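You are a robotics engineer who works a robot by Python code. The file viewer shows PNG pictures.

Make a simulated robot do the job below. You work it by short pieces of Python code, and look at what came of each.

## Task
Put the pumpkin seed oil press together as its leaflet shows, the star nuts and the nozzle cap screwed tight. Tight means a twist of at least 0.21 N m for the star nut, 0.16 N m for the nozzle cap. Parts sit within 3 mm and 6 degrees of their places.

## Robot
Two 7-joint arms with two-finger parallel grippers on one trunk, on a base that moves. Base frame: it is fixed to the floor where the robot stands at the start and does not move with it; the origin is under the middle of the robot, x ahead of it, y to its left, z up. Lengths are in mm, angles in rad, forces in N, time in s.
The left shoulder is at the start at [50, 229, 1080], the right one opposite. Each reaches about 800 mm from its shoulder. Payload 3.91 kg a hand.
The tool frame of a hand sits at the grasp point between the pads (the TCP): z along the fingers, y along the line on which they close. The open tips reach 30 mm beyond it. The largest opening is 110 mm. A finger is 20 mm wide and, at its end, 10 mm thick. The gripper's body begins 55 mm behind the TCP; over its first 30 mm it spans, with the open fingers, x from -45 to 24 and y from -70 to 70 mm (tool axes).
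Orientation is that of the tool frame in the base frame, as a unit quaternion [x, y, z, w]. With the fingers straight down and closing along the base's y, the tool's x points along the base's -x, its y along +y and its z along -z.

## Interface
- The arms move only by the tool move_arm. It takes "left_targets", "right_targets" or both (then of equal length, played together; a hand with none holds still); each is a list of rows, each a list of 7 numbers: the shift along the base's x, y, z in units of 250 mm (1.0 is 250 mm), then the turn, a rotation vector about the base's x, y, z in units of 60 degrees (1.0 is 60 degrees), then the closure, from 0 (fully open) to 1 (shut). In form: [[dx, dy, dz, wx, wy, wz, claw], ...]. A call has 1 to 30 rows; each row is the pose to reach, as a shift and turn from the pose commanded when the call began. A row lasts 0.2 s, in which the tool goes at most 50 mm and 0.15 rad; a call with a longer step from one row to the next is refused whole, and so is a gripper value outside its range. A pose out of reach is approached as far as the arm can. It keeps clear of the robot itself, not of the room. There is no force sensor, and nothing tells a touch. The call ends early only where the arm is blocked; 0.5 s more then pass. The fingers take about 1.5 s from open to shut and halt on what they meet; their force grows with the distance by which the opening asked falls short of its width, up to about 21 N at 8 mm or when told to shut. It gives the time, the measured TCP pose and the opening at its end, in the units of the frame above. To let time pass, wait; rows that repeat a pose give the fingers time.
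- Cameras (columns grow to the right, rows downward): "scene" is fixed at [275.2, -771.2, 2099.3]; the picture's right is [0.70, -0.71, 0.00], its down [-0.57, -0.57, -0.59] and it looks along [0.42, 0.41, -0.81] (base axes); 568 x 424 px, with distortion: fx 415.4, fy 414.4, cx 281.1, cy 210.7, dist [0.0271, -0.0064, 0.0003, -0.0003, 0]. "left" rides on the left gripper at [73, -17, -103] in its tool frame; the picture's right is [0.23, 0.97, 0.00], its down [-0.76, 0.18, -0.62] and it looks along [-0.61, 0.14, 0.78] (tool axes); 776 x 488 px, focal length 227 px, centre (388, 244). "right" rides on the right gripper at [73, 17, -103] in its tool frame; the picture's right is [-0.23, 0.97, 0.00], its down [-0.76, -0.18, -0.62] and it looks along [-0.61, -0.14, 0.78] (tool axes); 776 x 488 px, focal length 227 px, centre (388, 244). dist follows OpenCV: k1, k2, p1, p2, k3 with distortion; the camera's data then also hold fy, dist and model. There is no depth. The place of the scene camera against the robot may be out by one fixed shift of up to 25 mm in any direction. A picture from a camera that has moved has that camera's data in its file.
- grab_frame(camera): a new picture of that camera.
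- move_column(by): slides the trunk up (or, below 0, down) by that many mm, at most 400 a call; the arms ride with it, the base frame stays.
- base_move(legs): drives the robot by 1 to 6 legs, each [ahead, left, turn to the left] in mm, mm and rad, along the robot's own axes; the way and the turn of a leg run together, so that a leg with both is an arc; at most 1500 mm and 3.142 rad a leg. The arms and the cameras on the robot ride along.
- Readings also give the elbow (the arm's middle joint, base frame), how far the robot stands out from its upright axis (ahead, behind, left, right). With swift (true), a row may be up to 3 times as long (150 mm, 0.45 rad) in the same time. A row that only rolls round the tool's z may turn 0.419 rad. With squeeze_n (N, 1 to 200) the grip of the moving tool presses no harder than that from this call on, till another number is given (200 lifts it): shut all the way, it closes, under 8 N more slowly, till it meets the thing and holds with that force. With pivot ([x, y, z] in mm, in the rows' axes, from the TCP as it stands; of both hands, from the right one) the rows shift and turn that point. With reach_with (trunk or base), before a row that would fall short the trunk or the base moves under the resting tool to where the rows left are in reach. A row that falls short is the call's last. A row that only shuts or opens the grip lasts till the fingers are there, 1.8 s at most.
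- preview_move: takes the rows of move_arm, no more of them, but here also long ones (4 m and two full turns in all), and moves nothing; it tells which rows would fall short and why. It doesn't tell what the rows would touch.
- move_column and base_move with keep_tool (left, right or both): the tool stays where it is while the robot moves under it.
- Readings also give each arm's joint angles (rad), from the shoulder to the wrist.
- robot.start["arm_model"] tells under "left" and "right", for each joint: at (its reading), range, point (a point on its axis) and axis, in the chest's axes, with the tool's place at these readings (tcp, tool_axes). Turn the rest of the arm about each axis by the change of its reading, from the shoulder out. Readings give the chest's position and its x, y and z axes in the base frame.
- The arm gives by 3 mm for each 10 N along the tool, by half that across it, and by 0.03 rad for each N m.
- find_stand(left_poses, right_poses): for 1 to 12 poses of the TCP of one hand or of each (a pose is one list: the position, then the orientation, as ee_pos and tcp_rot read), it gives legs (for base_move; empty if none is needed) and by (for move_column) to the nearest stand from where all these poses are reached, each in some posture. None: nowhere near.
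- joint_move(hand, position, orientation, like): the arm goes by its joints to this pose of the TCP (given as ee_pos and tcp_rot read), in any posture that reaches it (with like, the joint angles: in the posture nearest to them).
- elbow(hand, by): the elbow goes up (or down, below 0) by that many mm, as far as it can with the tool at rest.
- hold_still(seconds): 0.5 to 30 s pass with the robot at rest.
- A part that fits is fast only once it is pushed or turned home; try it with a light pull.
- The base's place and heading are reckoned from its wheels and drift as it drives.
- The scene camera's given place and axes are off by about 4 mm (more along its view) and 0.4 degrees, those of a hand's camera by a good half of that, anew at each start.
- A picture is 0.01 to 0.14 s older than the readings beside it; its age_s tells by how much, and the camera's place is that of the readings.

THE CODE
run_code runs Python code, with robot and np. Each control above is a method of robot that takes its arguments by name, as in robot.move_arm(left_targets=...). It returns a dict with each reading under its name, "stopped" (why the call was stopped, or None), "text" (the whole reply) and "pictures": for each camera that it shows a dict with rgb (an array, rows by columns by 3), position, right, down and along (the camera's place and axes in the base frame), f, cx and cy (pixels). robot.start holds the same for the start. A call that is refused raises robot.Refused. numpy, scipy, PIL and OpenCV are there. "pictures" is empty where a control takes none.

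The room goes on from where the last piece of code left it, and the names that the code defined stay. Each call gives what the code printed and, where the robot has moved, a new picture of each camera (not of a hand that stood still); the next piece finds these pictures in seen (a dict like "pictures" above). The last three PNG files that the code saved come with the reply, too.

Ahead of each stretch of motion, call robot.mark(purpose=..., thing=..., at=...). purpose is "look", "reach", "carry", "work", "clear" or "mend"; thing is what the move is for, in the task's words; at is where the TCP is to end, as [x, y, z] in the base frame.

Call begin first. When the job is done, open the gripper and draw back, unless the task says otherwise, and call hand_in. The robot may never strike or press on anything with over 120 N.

Request:
begin()

```text
The code runs in /workdir/runs/start0.
time_s: 0.0
left_ee_pos: [506.2, 157.0, 1093.3]
left_tcp_rot: [0.0, 1.0, 0.0, 0.001]
left_width: 109.7
left_joint angles: [1.948, 0.51, -1.501, 1.333, -1.3, 1.888, -2.262]
left_elbow: [310.4, 362.7, 1182.3]
right_ee_pos: [395.1, -131.4, 1104.6]
right_tcp_rot: [0.0, 1.0, 0.0, 0.0]
right_width: 110.0
right_joint angles: [1.85, 0.588, -1.215, 1.768, -1.211, 2.011, -1.84]
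right_elbow: [304.7, -387.4, 1159.7]
trunk travel left (down, up): [-300.0, 203.0]
robot x, y, heading: [-1.0, -1.9, 0.004]
stands out: [554.0, 295.0, 427.0, 453.0]
chest position: [0.6, -0.1, 1080.3]
chest axes: [[1.0, 0.0, 0.0], [0.0, 1.0, 0.0], [0.0, 0.0, 1.0]]
at 0 s; pictures: scene, right, left
```

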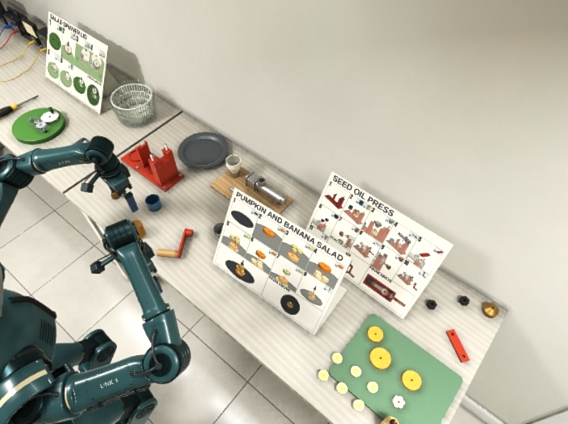

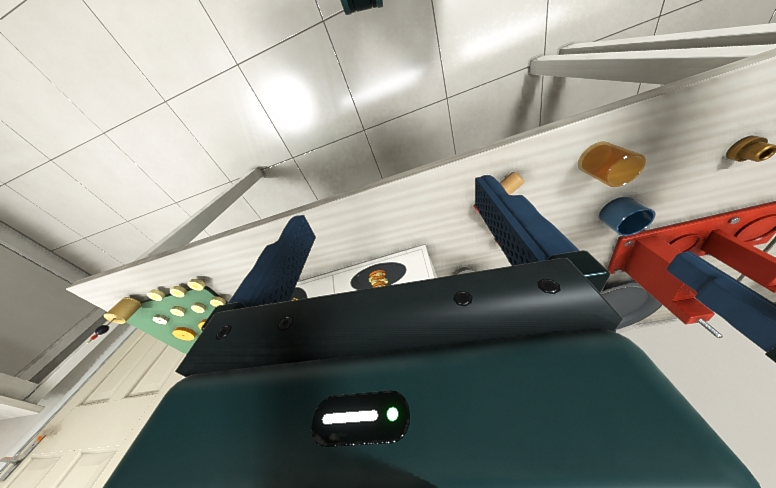

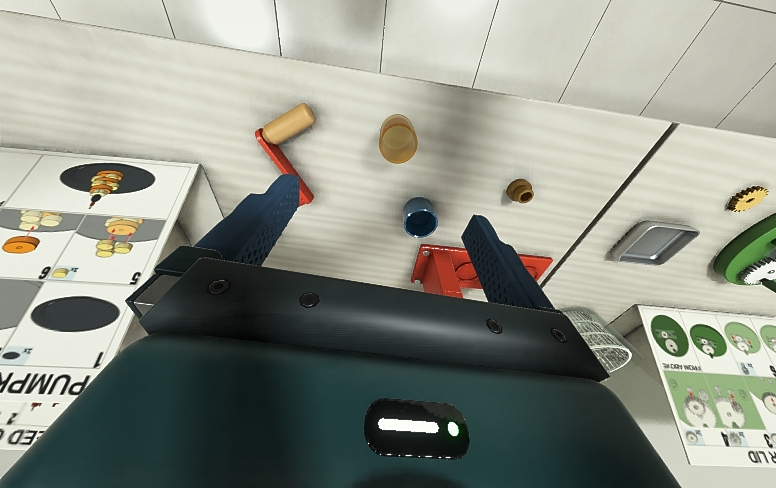

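```python
from PIL import Image
import cv2
print(robot.start.keys())
S=robot.start['pictures']
for k,v in S.items():
    print(k,{a:(b if a!='rgb' else b.shape) for a,b in v.items()})
print(robot.start['arm_model'])
def crop(p,x0,y0,x1,y1,s,name):
    im=Image.fromarray(p['rgb'] if isinstance(p,dict) else p).crop((x0,y0,x1,y1)).resize((int((x1-x0)*s),int((y1-y0)*s)),Image.LANCZOS); im.save(name)
crop(S['scene'],295,160,465,330,7,'a.png')
crop(S['scene'],100,110,310,290,6,'b.png')
crop(S['scene'],390,270,520,380,7,'c.png')
```

```text
dict_keys(['stopped', 'text', 'time_s', 'left_ee_pos', 'left_tcp_rot', 'left_width', 'left_joint angles', 'left_elbow', 'right_ee_pos', 'right_tcp_rot', 'right_width', 'right_joint angles', 'right_elbow', 'trunk travel left (down, up)', 'robot x, y, heading', 'stands out', 'chest position', 'chest axes', 'pictures', 'arm_model'])
scene {'position': array([ 275.2, -771.2, 2099.3]), 'right': array([ 0.7043, -0.7099,  0.    ]), 'down': array([-0.5745, -0.57  , -0.5874]), 'along': array([ 0.417 ,  0.4137, -0.8093]), 'f': 415.4, 'cx': 281.1, 'cy': 210.7, 'fy': 414.4, 'dist': array([ 0.0271, -0.0064,  0.0003, -0.0003,  0.    ]), 'model': 'radial', 'age_s': 0.083, 'rgb': (424, 568, 3)}
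right {'position': array([ 320.5, -113.7, 1207.1]), 'right': array([2.273e-01, 9.739e-01, 8.000e-04]), 'down': array([ 0.762 , -0.1784,  0.6225]), 'along': array([ 0.6064, -0.1409, -0.7826]), 'f': 226.8, 'cx': 388.0, 'cy': 244.0, 'age_s': 0.046, 'rgb': (488, 776, 3)}
left {'position': array([ 431.8,  138.9, 1196.8]), 'right': array([-2.278e-01,  9.737e-01,  1.000e-04]), 'down': array([0.7604, 0.1778, 0.6246]), 'along': array([ 0.6082,  0.1424, -0.7809]), 'f': 226.8, 'cx': 388.0, 'cy': 244.0, 'age_s': 0.038, 'rgb': (488, 776, 3)}
{'left': {'at': [1.94779, 0.50911, -1.50151, 1.33308, -1.29992, 1.88775, -2.26177], 'range': [[-1.15192, 2.96706], [-0.40143, 2.56563], [-2.56563, 2.56563], [0.03491, 2.51327], [-2.86234, 2.86234], [-2.00713, 2.00713], [-3.00197, 3.00197]], 'point': [[50.0, 164.6, 0.0], [50.0, 229.0, 0.0], [125.5, 274.3, 29.9], [310.2, 362.7, 104.5], [382.1, 306.0, 139.6], [505.7, 156.7, 203.3], [505.8, 156.7, 148.3]], 'axis': [[0.0, -1.0, 0.0], [-0.3682, 0.0, 0.9298], [-0.8119, -0.4873, -0.3215], [0.3987, -0.0604, -0.9151], [-0.6058, 0.7318, -0.3122], [0.7701, 0.6379, 0.0009], [-0.0011, -0.0002, 1.0]], 'slides': [False, False, False, False, False, False, False], 'tcp': [505.9, 156.7, 13.3], 'tool_axes': [[-1.0, -0.0007, -0.0011], [-0.0007, 1.0, 0.0002], [0.0011, 0.0002, -1.0]]}, 'right': {'at': [1.85022, 0.58853, -1.21388, 1.76715, -1.21073, 2.00992, -1.83888], 'range': [[-1.15192, 2.96706], [-0.40143, 2.56563], [-2.56563, 2.56563], [0.03491, 2.51327], [-2.86234, 2.86234], [-2.00713, 2.00713], [-3.00197, 3.00197]], 'point': [[50.0, -164.6, 0.0], [50.0, -229.0, 0.0], [124.4, -280.6, 21.3], [305.9, -385.5, 80.7], [346.2, -309.6, 127.9], [395.1, -131.5, 214.6], [395.1, -131.5, 159.6]], 'axis': [[0.0, -1.0, 0.0], [0.2758, 0.0, -0.9612], [0.7995, -0.5551, 0.2294], [-0.4448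, -0.2906, 0.8472], [0.2399, 0.8727, 0.4253], [-0.9643, 0.2648, 0.0005], [-0.0004, 0.0003, -1.0]], 'slides': [False, False, False, False, False, False, False], 'tcp': [395.1, -131.5, 24.6], 'tool_axes': [[-1.0, -0.0001, 0.0004], [-0.0001, 1.0, 0.0003], [-0.0004, 0.0003, -1.0]]}}
at 0 s; pictures: a.png, b.png, c.png
```

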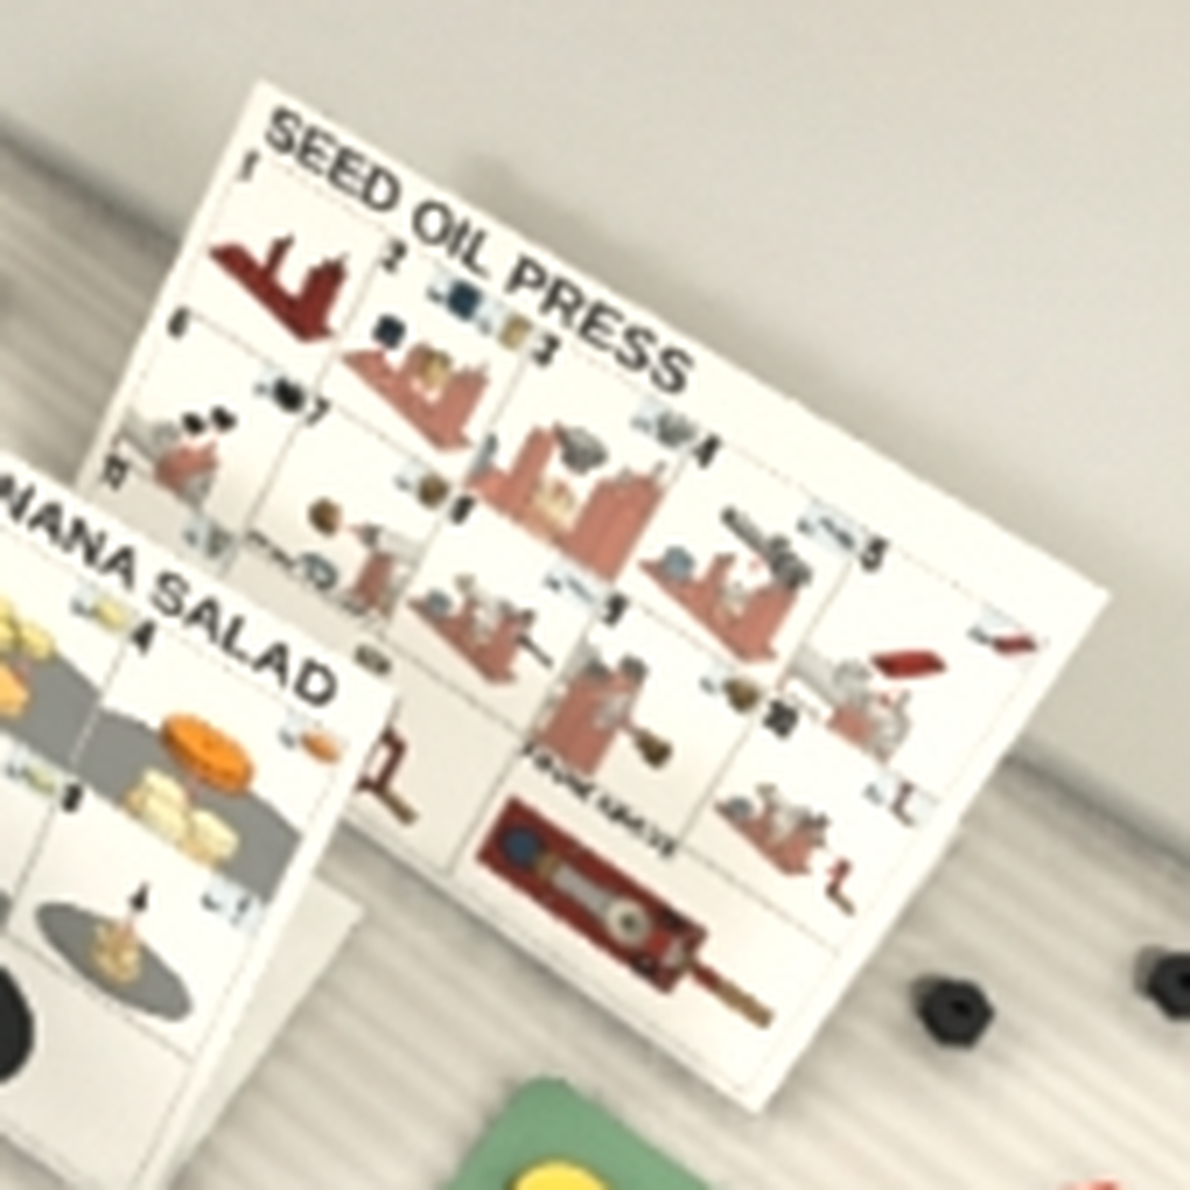

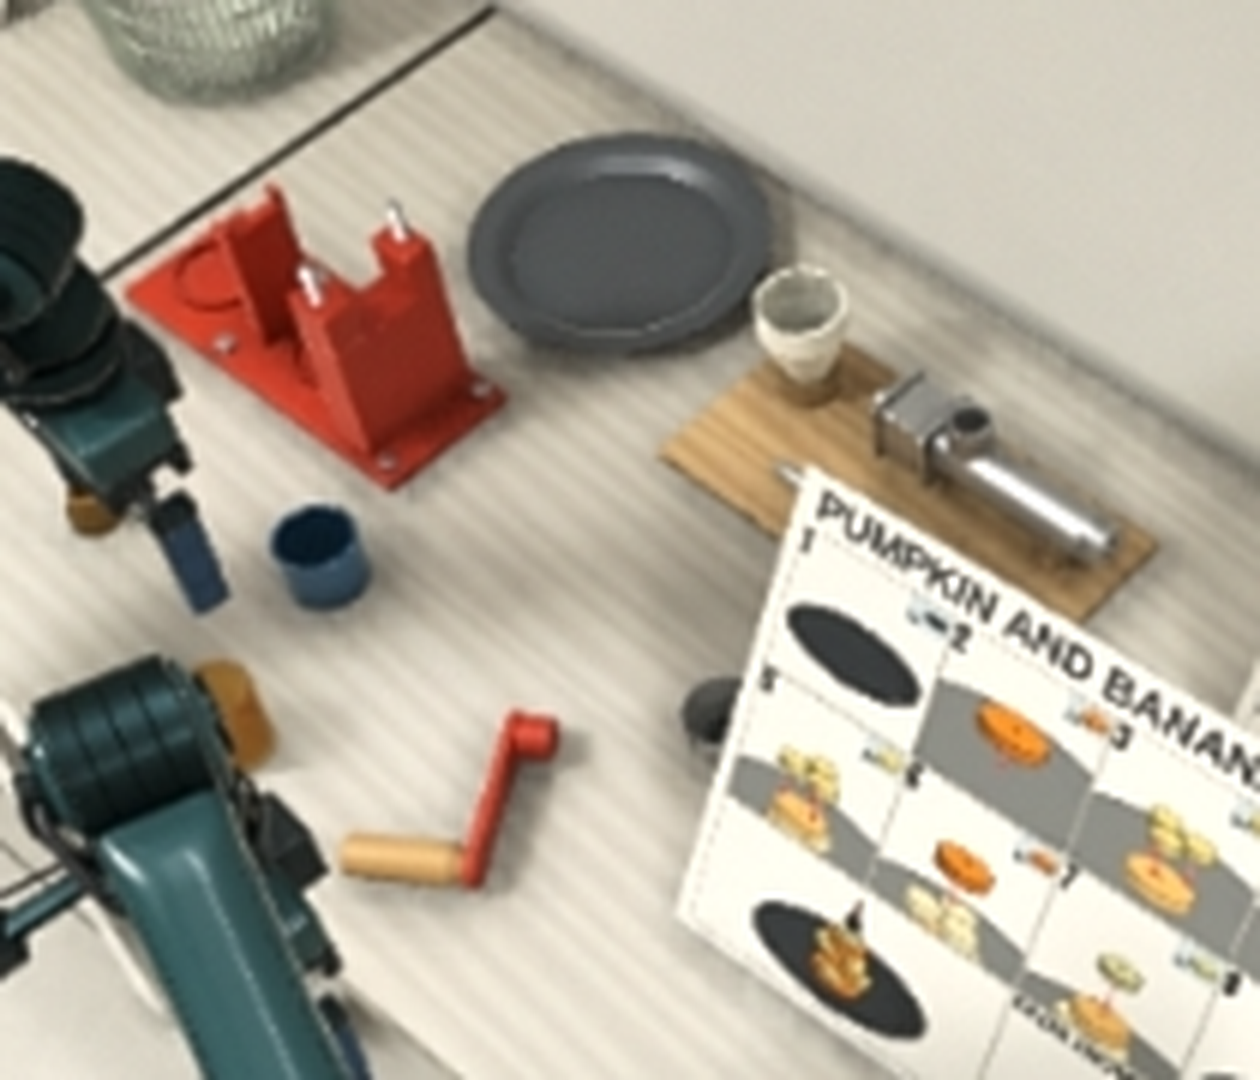

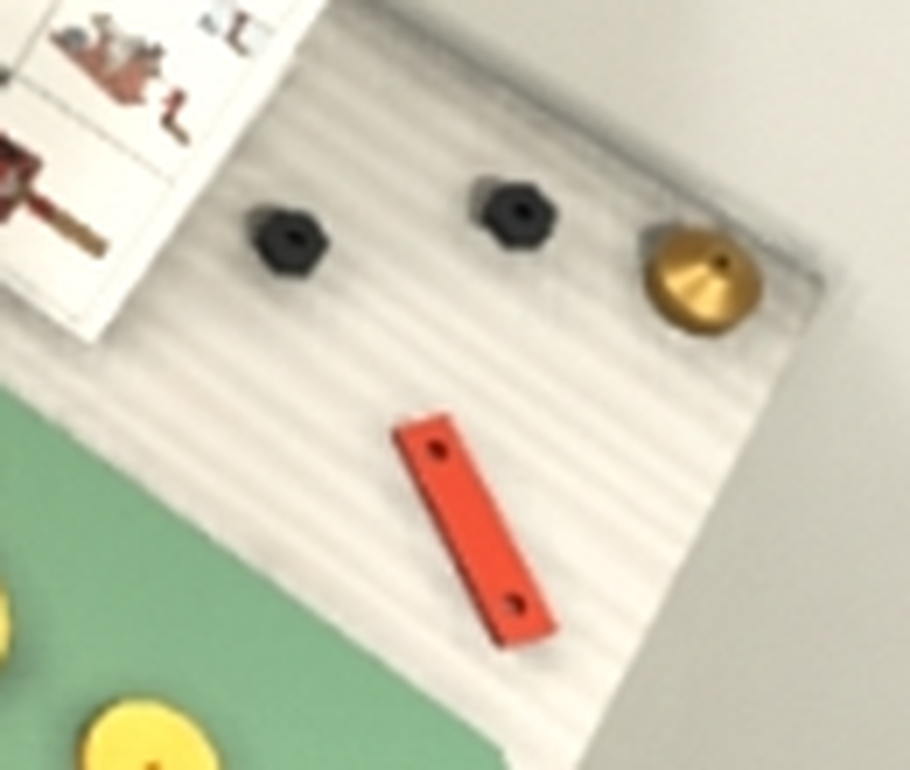

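```python
from scipy.spatial.transform import Rotation as R
def ray(p,u,v):
    x=(u-p['cx'])/p['f']; y=(v-p['cy'])/p.get('fy',p['f'])
    if 'dist' in p:
        K=np.array([[p['f'],0,p['cx']],[0,p['fy'],p['cy']],[0,0,1]])
        x,y=cv2.undistortPoints(np.array([[[u,v]]],float),K,np.array(p['dist']))[0,0]
    d=p['right']*x+p['down']*y+p['along']
    return np.array(p['position'],float),d/np.linalg.norm(d)
def onz(p,u,v,z):
    o,d=ray(p,u,v); return o+d*(z-o[2])/d[2]
def onplane(p,u,v,p0,n):
    o,d=ray(p,u,v); return o+d*np.dot(np.array(p0)-o,n)/np.dot(d,n)
def proj(p,X):
    X=np.array(X,float)-p['position']
    z=X@p['along']; x=X@p['right']/z; y=X@p['down']/z
    if 'dist' in p:
        k1,k2,p1,p2,k3=p['dist']; r2=x*x+y*y; s=1+k1*r2+k2*r2*r2
        x,y=x*s+2*p1*x*y+p2*(r2+2*x*x), y*s+p1*(r2+2*y*y)+2*p2*x*y
    return np.array([p['cx']+p['f']*x,p['cy']+p.get('fy',p['f'])*y]).T
def tri(obs):
    A=np.zeros((3,3));b=np.zeros(3)
    rs=[ray(*o) for o in obs]
    for o,d in rs:
        M=np.eye(3)-np.outer(d,d);A+=M;b+=M@o
    X=np.linalg.solve(A,b)
    return X,[round(float(np.linalg.norm(np.cross(X-o,d))),1) for o,d in rs]
from PIL import ImageDraw
def zoom(p,x0,y0,x1,y1,s,name,grid=10,pts=None):
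    rgb=p['rgb'] if isinstance(p,dict) else p
    im=Image.fromarray(np.clip(rgb,0,255).astype(np.uint8)).crop((x0,y0,x1,y1)).resize((int((x1-x0)*s),int((y1-y0)*s)),Image.BICUBIC)
    d=ImageDraw.Draw(im)
    if grid:
        for x in range((x0//grid+1)*grid,x1,grid):
            X=(x+0.5-x0)*s; d.line([X,0,X,8],fill=(255,0,255)); d.text((X+2,8),str(x),fill=(255,0,255))
        for y in range((y0//grid+1)*grid,y1,grid):
            Y=(y+0.5-y0)*s; d.line([0,Y,8,Y],fill=(255,0,255)); d.text((10,Y-5),str(y),fill=(255,0,255))
    if pts is not None:
        for u,v in pts:
            X=(u+0.5-x0)*s;Y=(v+0.5-y0)*s
            d.ellipse([X-2,Y-2,X+2,Y+2],fill=(0,255,0))
    im.save(name)
def avg(cam,n=6):
    ps=[robot.grab_frame(camera=cam) for i in range(n)]
    ps=[q['pictures'][cam] for q in ps]
    p=dict(ps[-1]); p['rgb']=np.mean([q['rgb'] for q in ps],0).round().astype(np.uint8); return p
sc0=avg('scene',12)
l0=avg('left',4); r0=avg('right',4)
zoom(l0,230,80,570,310,4,'a.png',20)
zoom(r0,460,120,776,350,4,'b.png',20)
zoom(sc0,0,0,568,424,2.5,'c.png',20)
```

```text
at 0 s; pictures: a.png, b.png, c.png
```

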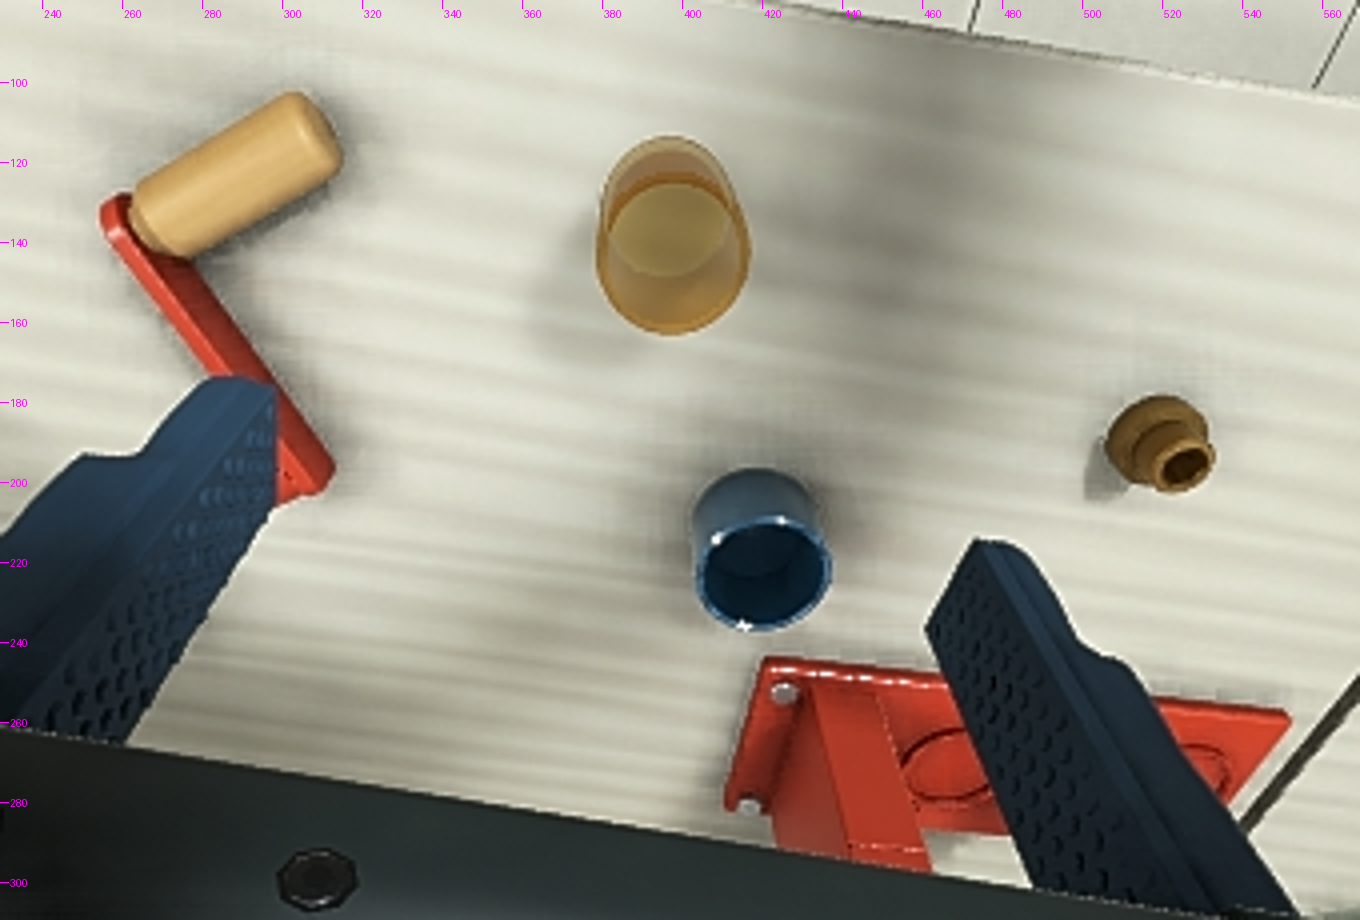

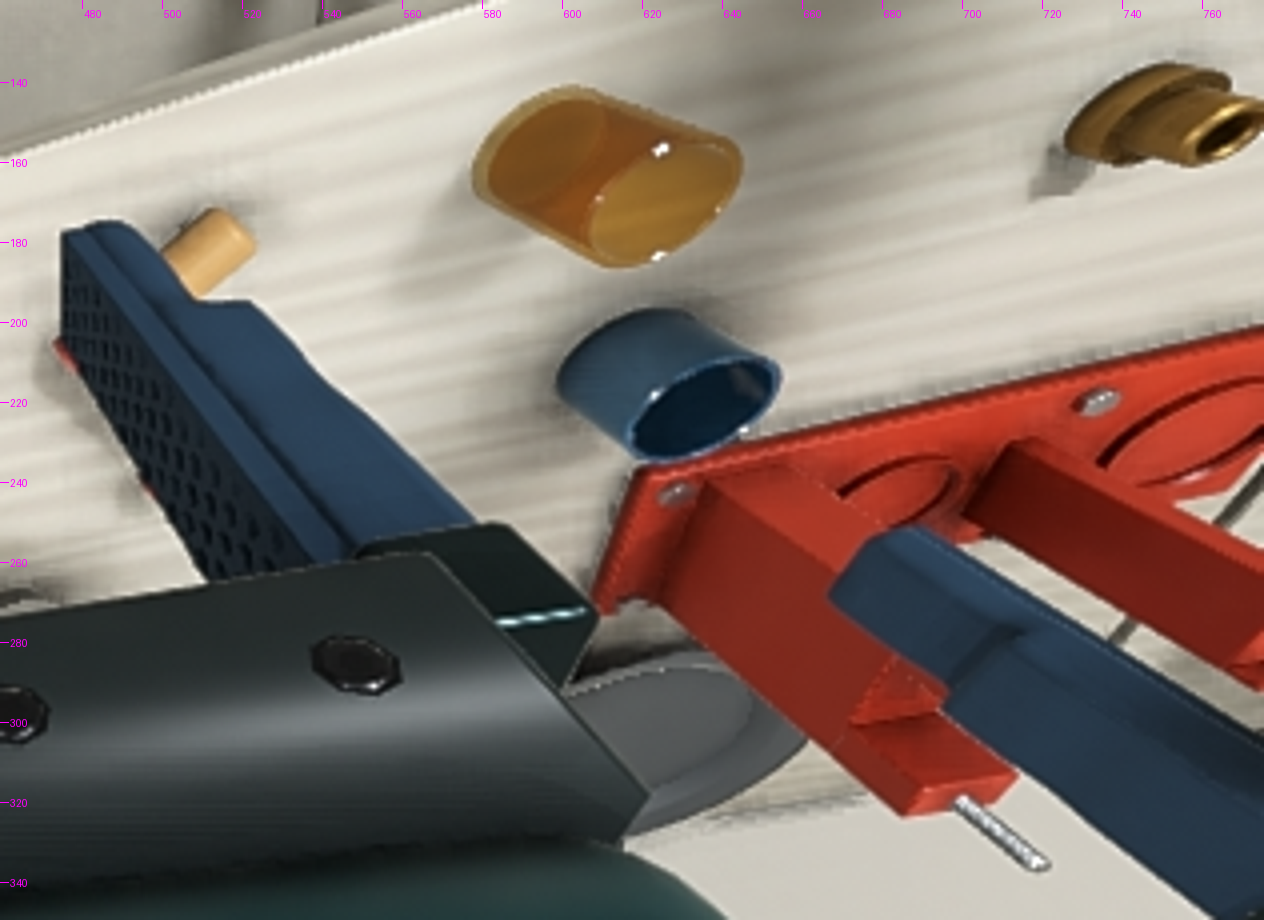

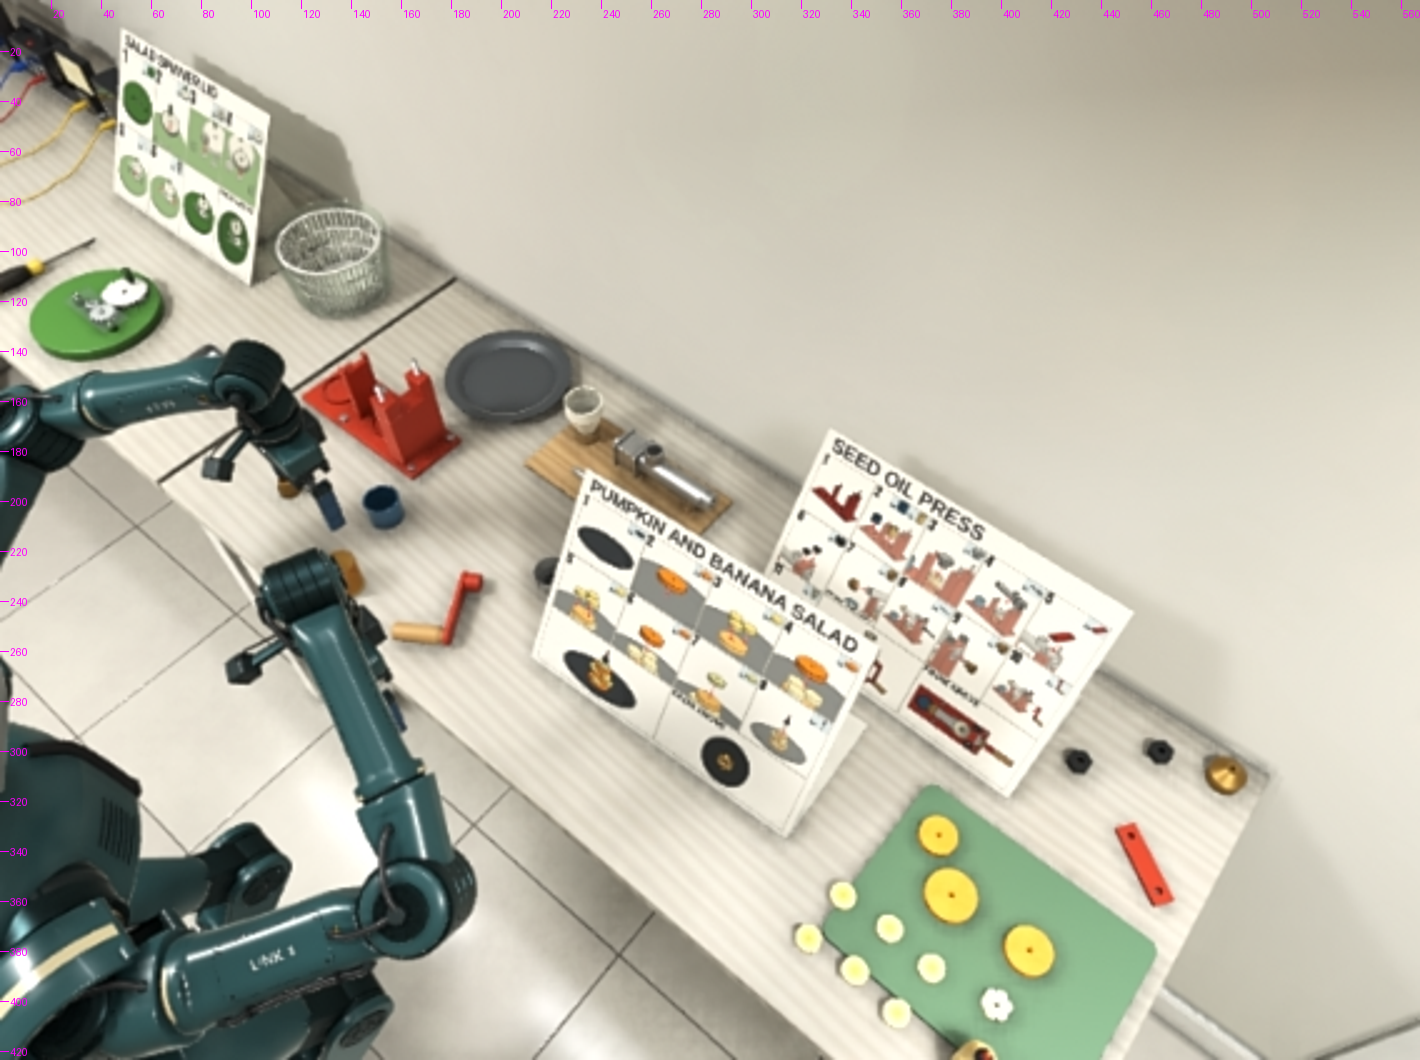

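```python
print('blue rim', tri([(l0,420.3,222.8),(r0,635.5,221.5)]), tri([(l0,420.3,222.8),(r0,635.5,221.5),(sc0,152.5,199.5)]))
print('amber rim', tri([(l0,397.5,142.8),(r0,625.5,169.8)]))
print('bolt', tri([(l0,425.3,252.3),(r0,628.5,242.5)]), tri([(l0,425.3,252.3),(r0,628.5,242.5),(sc0,164.2,186.7)]))
print('corner', tri([(l0,420.5,244.5),(r0,618.8,236)]))
print('bush top', tri([(l0,525.5,195.5),(r0,766.5,152)]))
zoom(sc0,100,120,310,280,7,'a.png',10)
zoom(sc0,295,160,465,330,8,'b.png',10)
```

```text
blue rim (array([611.34703138, 234.51311397, 894.68857556]), [1.9, 1.9]) (array([608.25796769, 229.21185785, 892.28824617]), [7.3, 5.2, 11.7])
amber rim (array([500.43688928, 167.34875403, 911.345241  ]), [1.3, 1.3])
bolt (array([689.02247923, 273.72815043, 866.80466295]), [2.8, 2.8]) (array([681.04310982, 265.23706811, 870.23664916]), [8.3, 2.8, 10.2])
corner (array([681.6749864 , 263.63611432, 853.7018478 ]), [3.6, 3.6])
bush top (array([537.72389047, 382.11660152, 877.45955129]), [1.6, 1.6])
at 0 s; pictures: a.png, b.png
```

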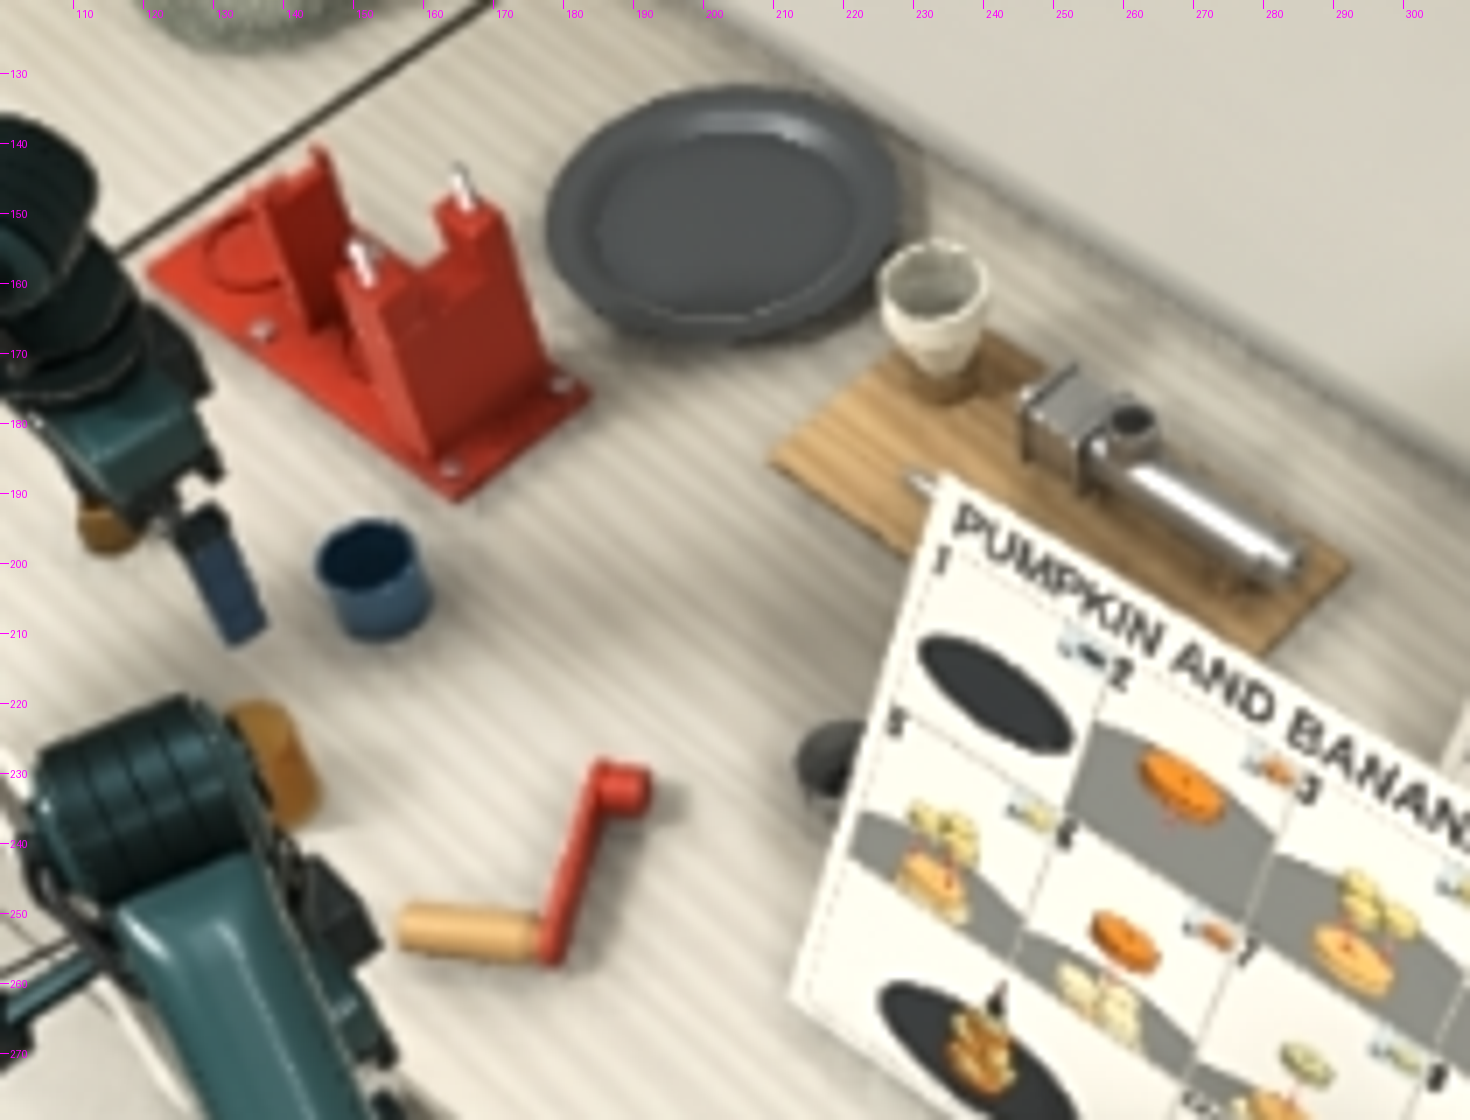

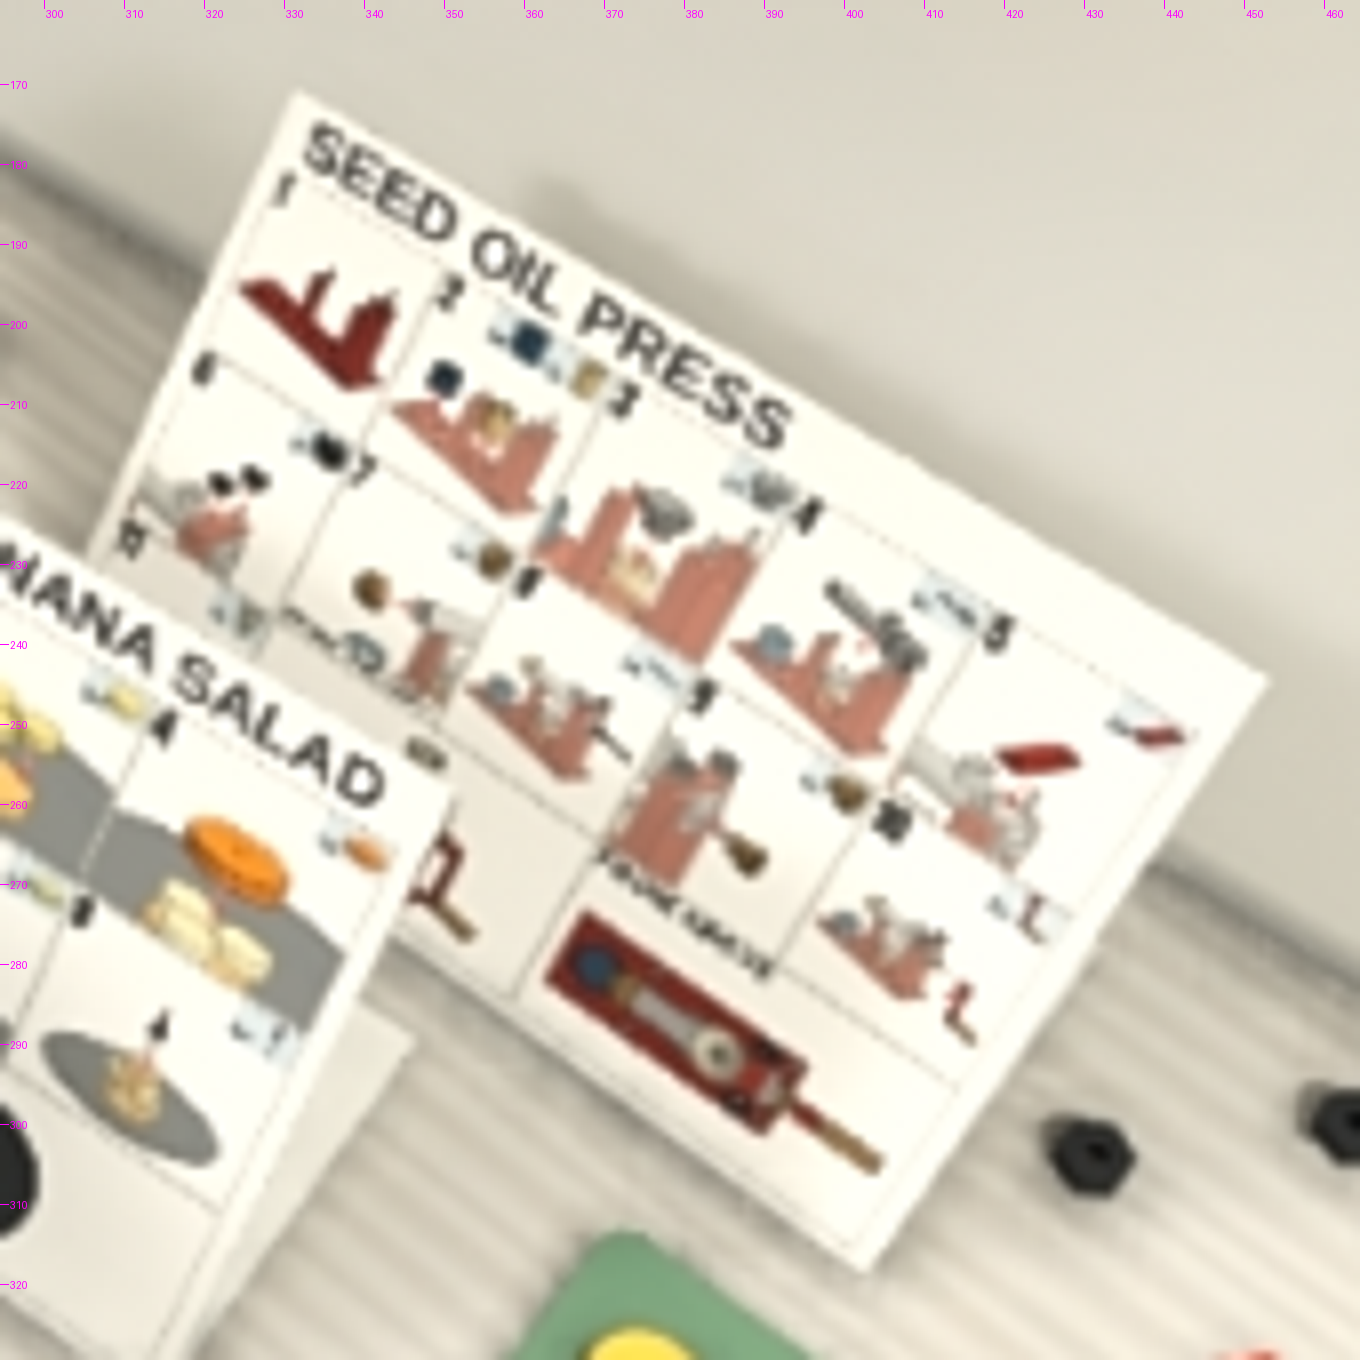

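```python
np.set_printoptions(precision=1,suppress=True)
ZT=850
P={'base corner near right':(164.5,191,ZT),'base corner far right':(184,176,ZT+5),'base near left':(120.5,158,ZT+5),'blue':(153.5,204.5,ZT),'crank hub':(188,232,ZT+10),'crank elbow':(178,255,ZT+10),'handle end':(157,252,ZT+10),
'strainer':(218,229,ZT+30),'hopper top':(233,160.5,ZT+80),'hopper base':(234.5,173,ZT+12),'board':(209,185,ZT+10),'board2':(293,200.5,ZT+10),'barrel a':(247,178,ZT+35),'barrel b':(284,200,ZT+35),'auger':(230,188.5,ZT+25),
'nut1':(431,304,ZT+12),'nut2':(463.5,300,ZT+12),'cap':(490,309,ZT+10),'bar1':(452.5,333.5,ZT+6),'bar2':(463.5,356,ZT+6),'tcorner':(507,309,ZT),'leafBR':(402,318.5,ZT),'leaf2BL':(212,262,ZT),'leaf2BR':(314,334,ZT),'leaf2 back':(346,289,ZT),
'tedge1':(63,192,ZT),'tback':(182,111,ZT),'tedge2':(330,422,ZT),'plate':(203,150,ZT+15)}
for k,(u,v,z) in P.items(): print(k,onz(sc0,u,v,z))
for z in (1000,1050,1100,1150): print(z,onz(sc0,331.5,170.7,z),onz(sc0,453,244.5,z),onz(sc0,234,187.5,z),onz(sc0,351,259,z))
```

```text
base corner near right [670.2 251.3 850. ]
base corner far right [767.4 255.1 855. ]
base near left [645.5 514.1 855. ]
blue [602.7 227.1 850. ]
crank hub [614.7  30.9 860. ]
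crank elbow [532.9 -19.7 860. ]
handle end [489.6  40.8 860. ]
strainer [690.9 -46.7 880. ]
hopper top [916.8 123.5 930. ]
hopper base [914.  121.1 862. ]
board [805.1 146.1 860. ]
board2 [ 978.9 -136.   860. ]
barrel a [919.   51.5 885. ]
barrel b [ 943.  -123.7  885. ]
auger [843.7  65.4 875. ]
nut1 [ 987.  -730.5  862. ]
nut2 [1071.  -795.4  862. ]
cap [1103.6 -869.1  860. ]
bar1 [ 954.6 -828.4  856. ]
bar2 [ 918.1 -886.4  856. ]
tcorner [1147.9 -907.3  850. ]
leafBR [ 889. -693.  850.]
leaf2BL [ 599.6 -117.9  850. ]
leaf2BR [ 659.  -531.8  850. ]
leaf2 back [ 843.4 -505.8  850. ]
tedge1 [396.  520.1 850. ]
tback [999.2 573.2 850. ]
tedge2 [ 510.6 -723.7  850. ]
plate [904.5 304.3 865. ]
1000 [1090.  -212.4 1000. ] [1122.6 -675.1 1000. ] [ 798.1  -26.4 1000. ] [ 862.  -485.6 1000. ]
1050 [1052.9 -237.8 1050. ] [1084.1 -679.5 1050. ] [ 774.3  -60.3 1050. ] [ 835.3 -498.6 1050. ]
1100 [1015.9 -263.2 1100. ] [1045.5 -683.8 1100. ] [ 750.6  -94.1 1100. ] [ 808.6 -511.6 1100. ]
1150 [ 978.8 -288.6 1150. ] [1007.  -688.2 1150. ] [ 726.8 -128.  1150. ] [ 781.9 -524.6 1150. ]
at 0 s; pictures: none, as the robot has not moved
```

```python
zoom(sc0,0,190,280,424,5,'a.png',20)
zoom(r0,0,0,776,488,2,'b.png',40)
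zoom(l0,0,0,776,488,2,'c.png',40)
for z in (0,100,200,300): print(z,onz(r0,362,12,z),onz(sc0,115,345,z),onz(sc0,156,405,z))
print('leg feet',onz(r0,262,170,0),onz(r0,533,66,0),onz(r0,563,50,0))
print('edge',onz(r0,67,288,850),onz(r0,400,181,850),onz(r0,776,52,850),onz(l0,0,13,850),onz(l0,400,77,850),onz(l0,776,137,850))
```

```text
0 [ 151.2 -173.3    0. ] [175.5 305.7   0. ] [157.9 -71.7   0. ]
100 [ 165.2 -168.3  100. ] [180.2 254.4 100. ] [ 163.5 -105.1  100. ]
200 [ 179.2 -163.4  200. ] [185.  203.1 200. ] [ 169.1 -138.4  200. ]
300 [ 193.2 -158.5  300. ] [189.7 151.8 300. ] [ 174.7 -171.7  300. ]
leg feet [ 603.9 -877.2    0. ] [466.5 477.    0. ] [439.9 587.1   0. ]
edge [ 553.5 -950.7  850. ] [ 472.5 -128.6  850. ] [416.1 343.9 850. ] [ 486.5 -278.2  850. ] [441.9 156.5 850. ] [386.6 695.  850. ]
at 0 s; pictures: a.png, b.png, c.png
```

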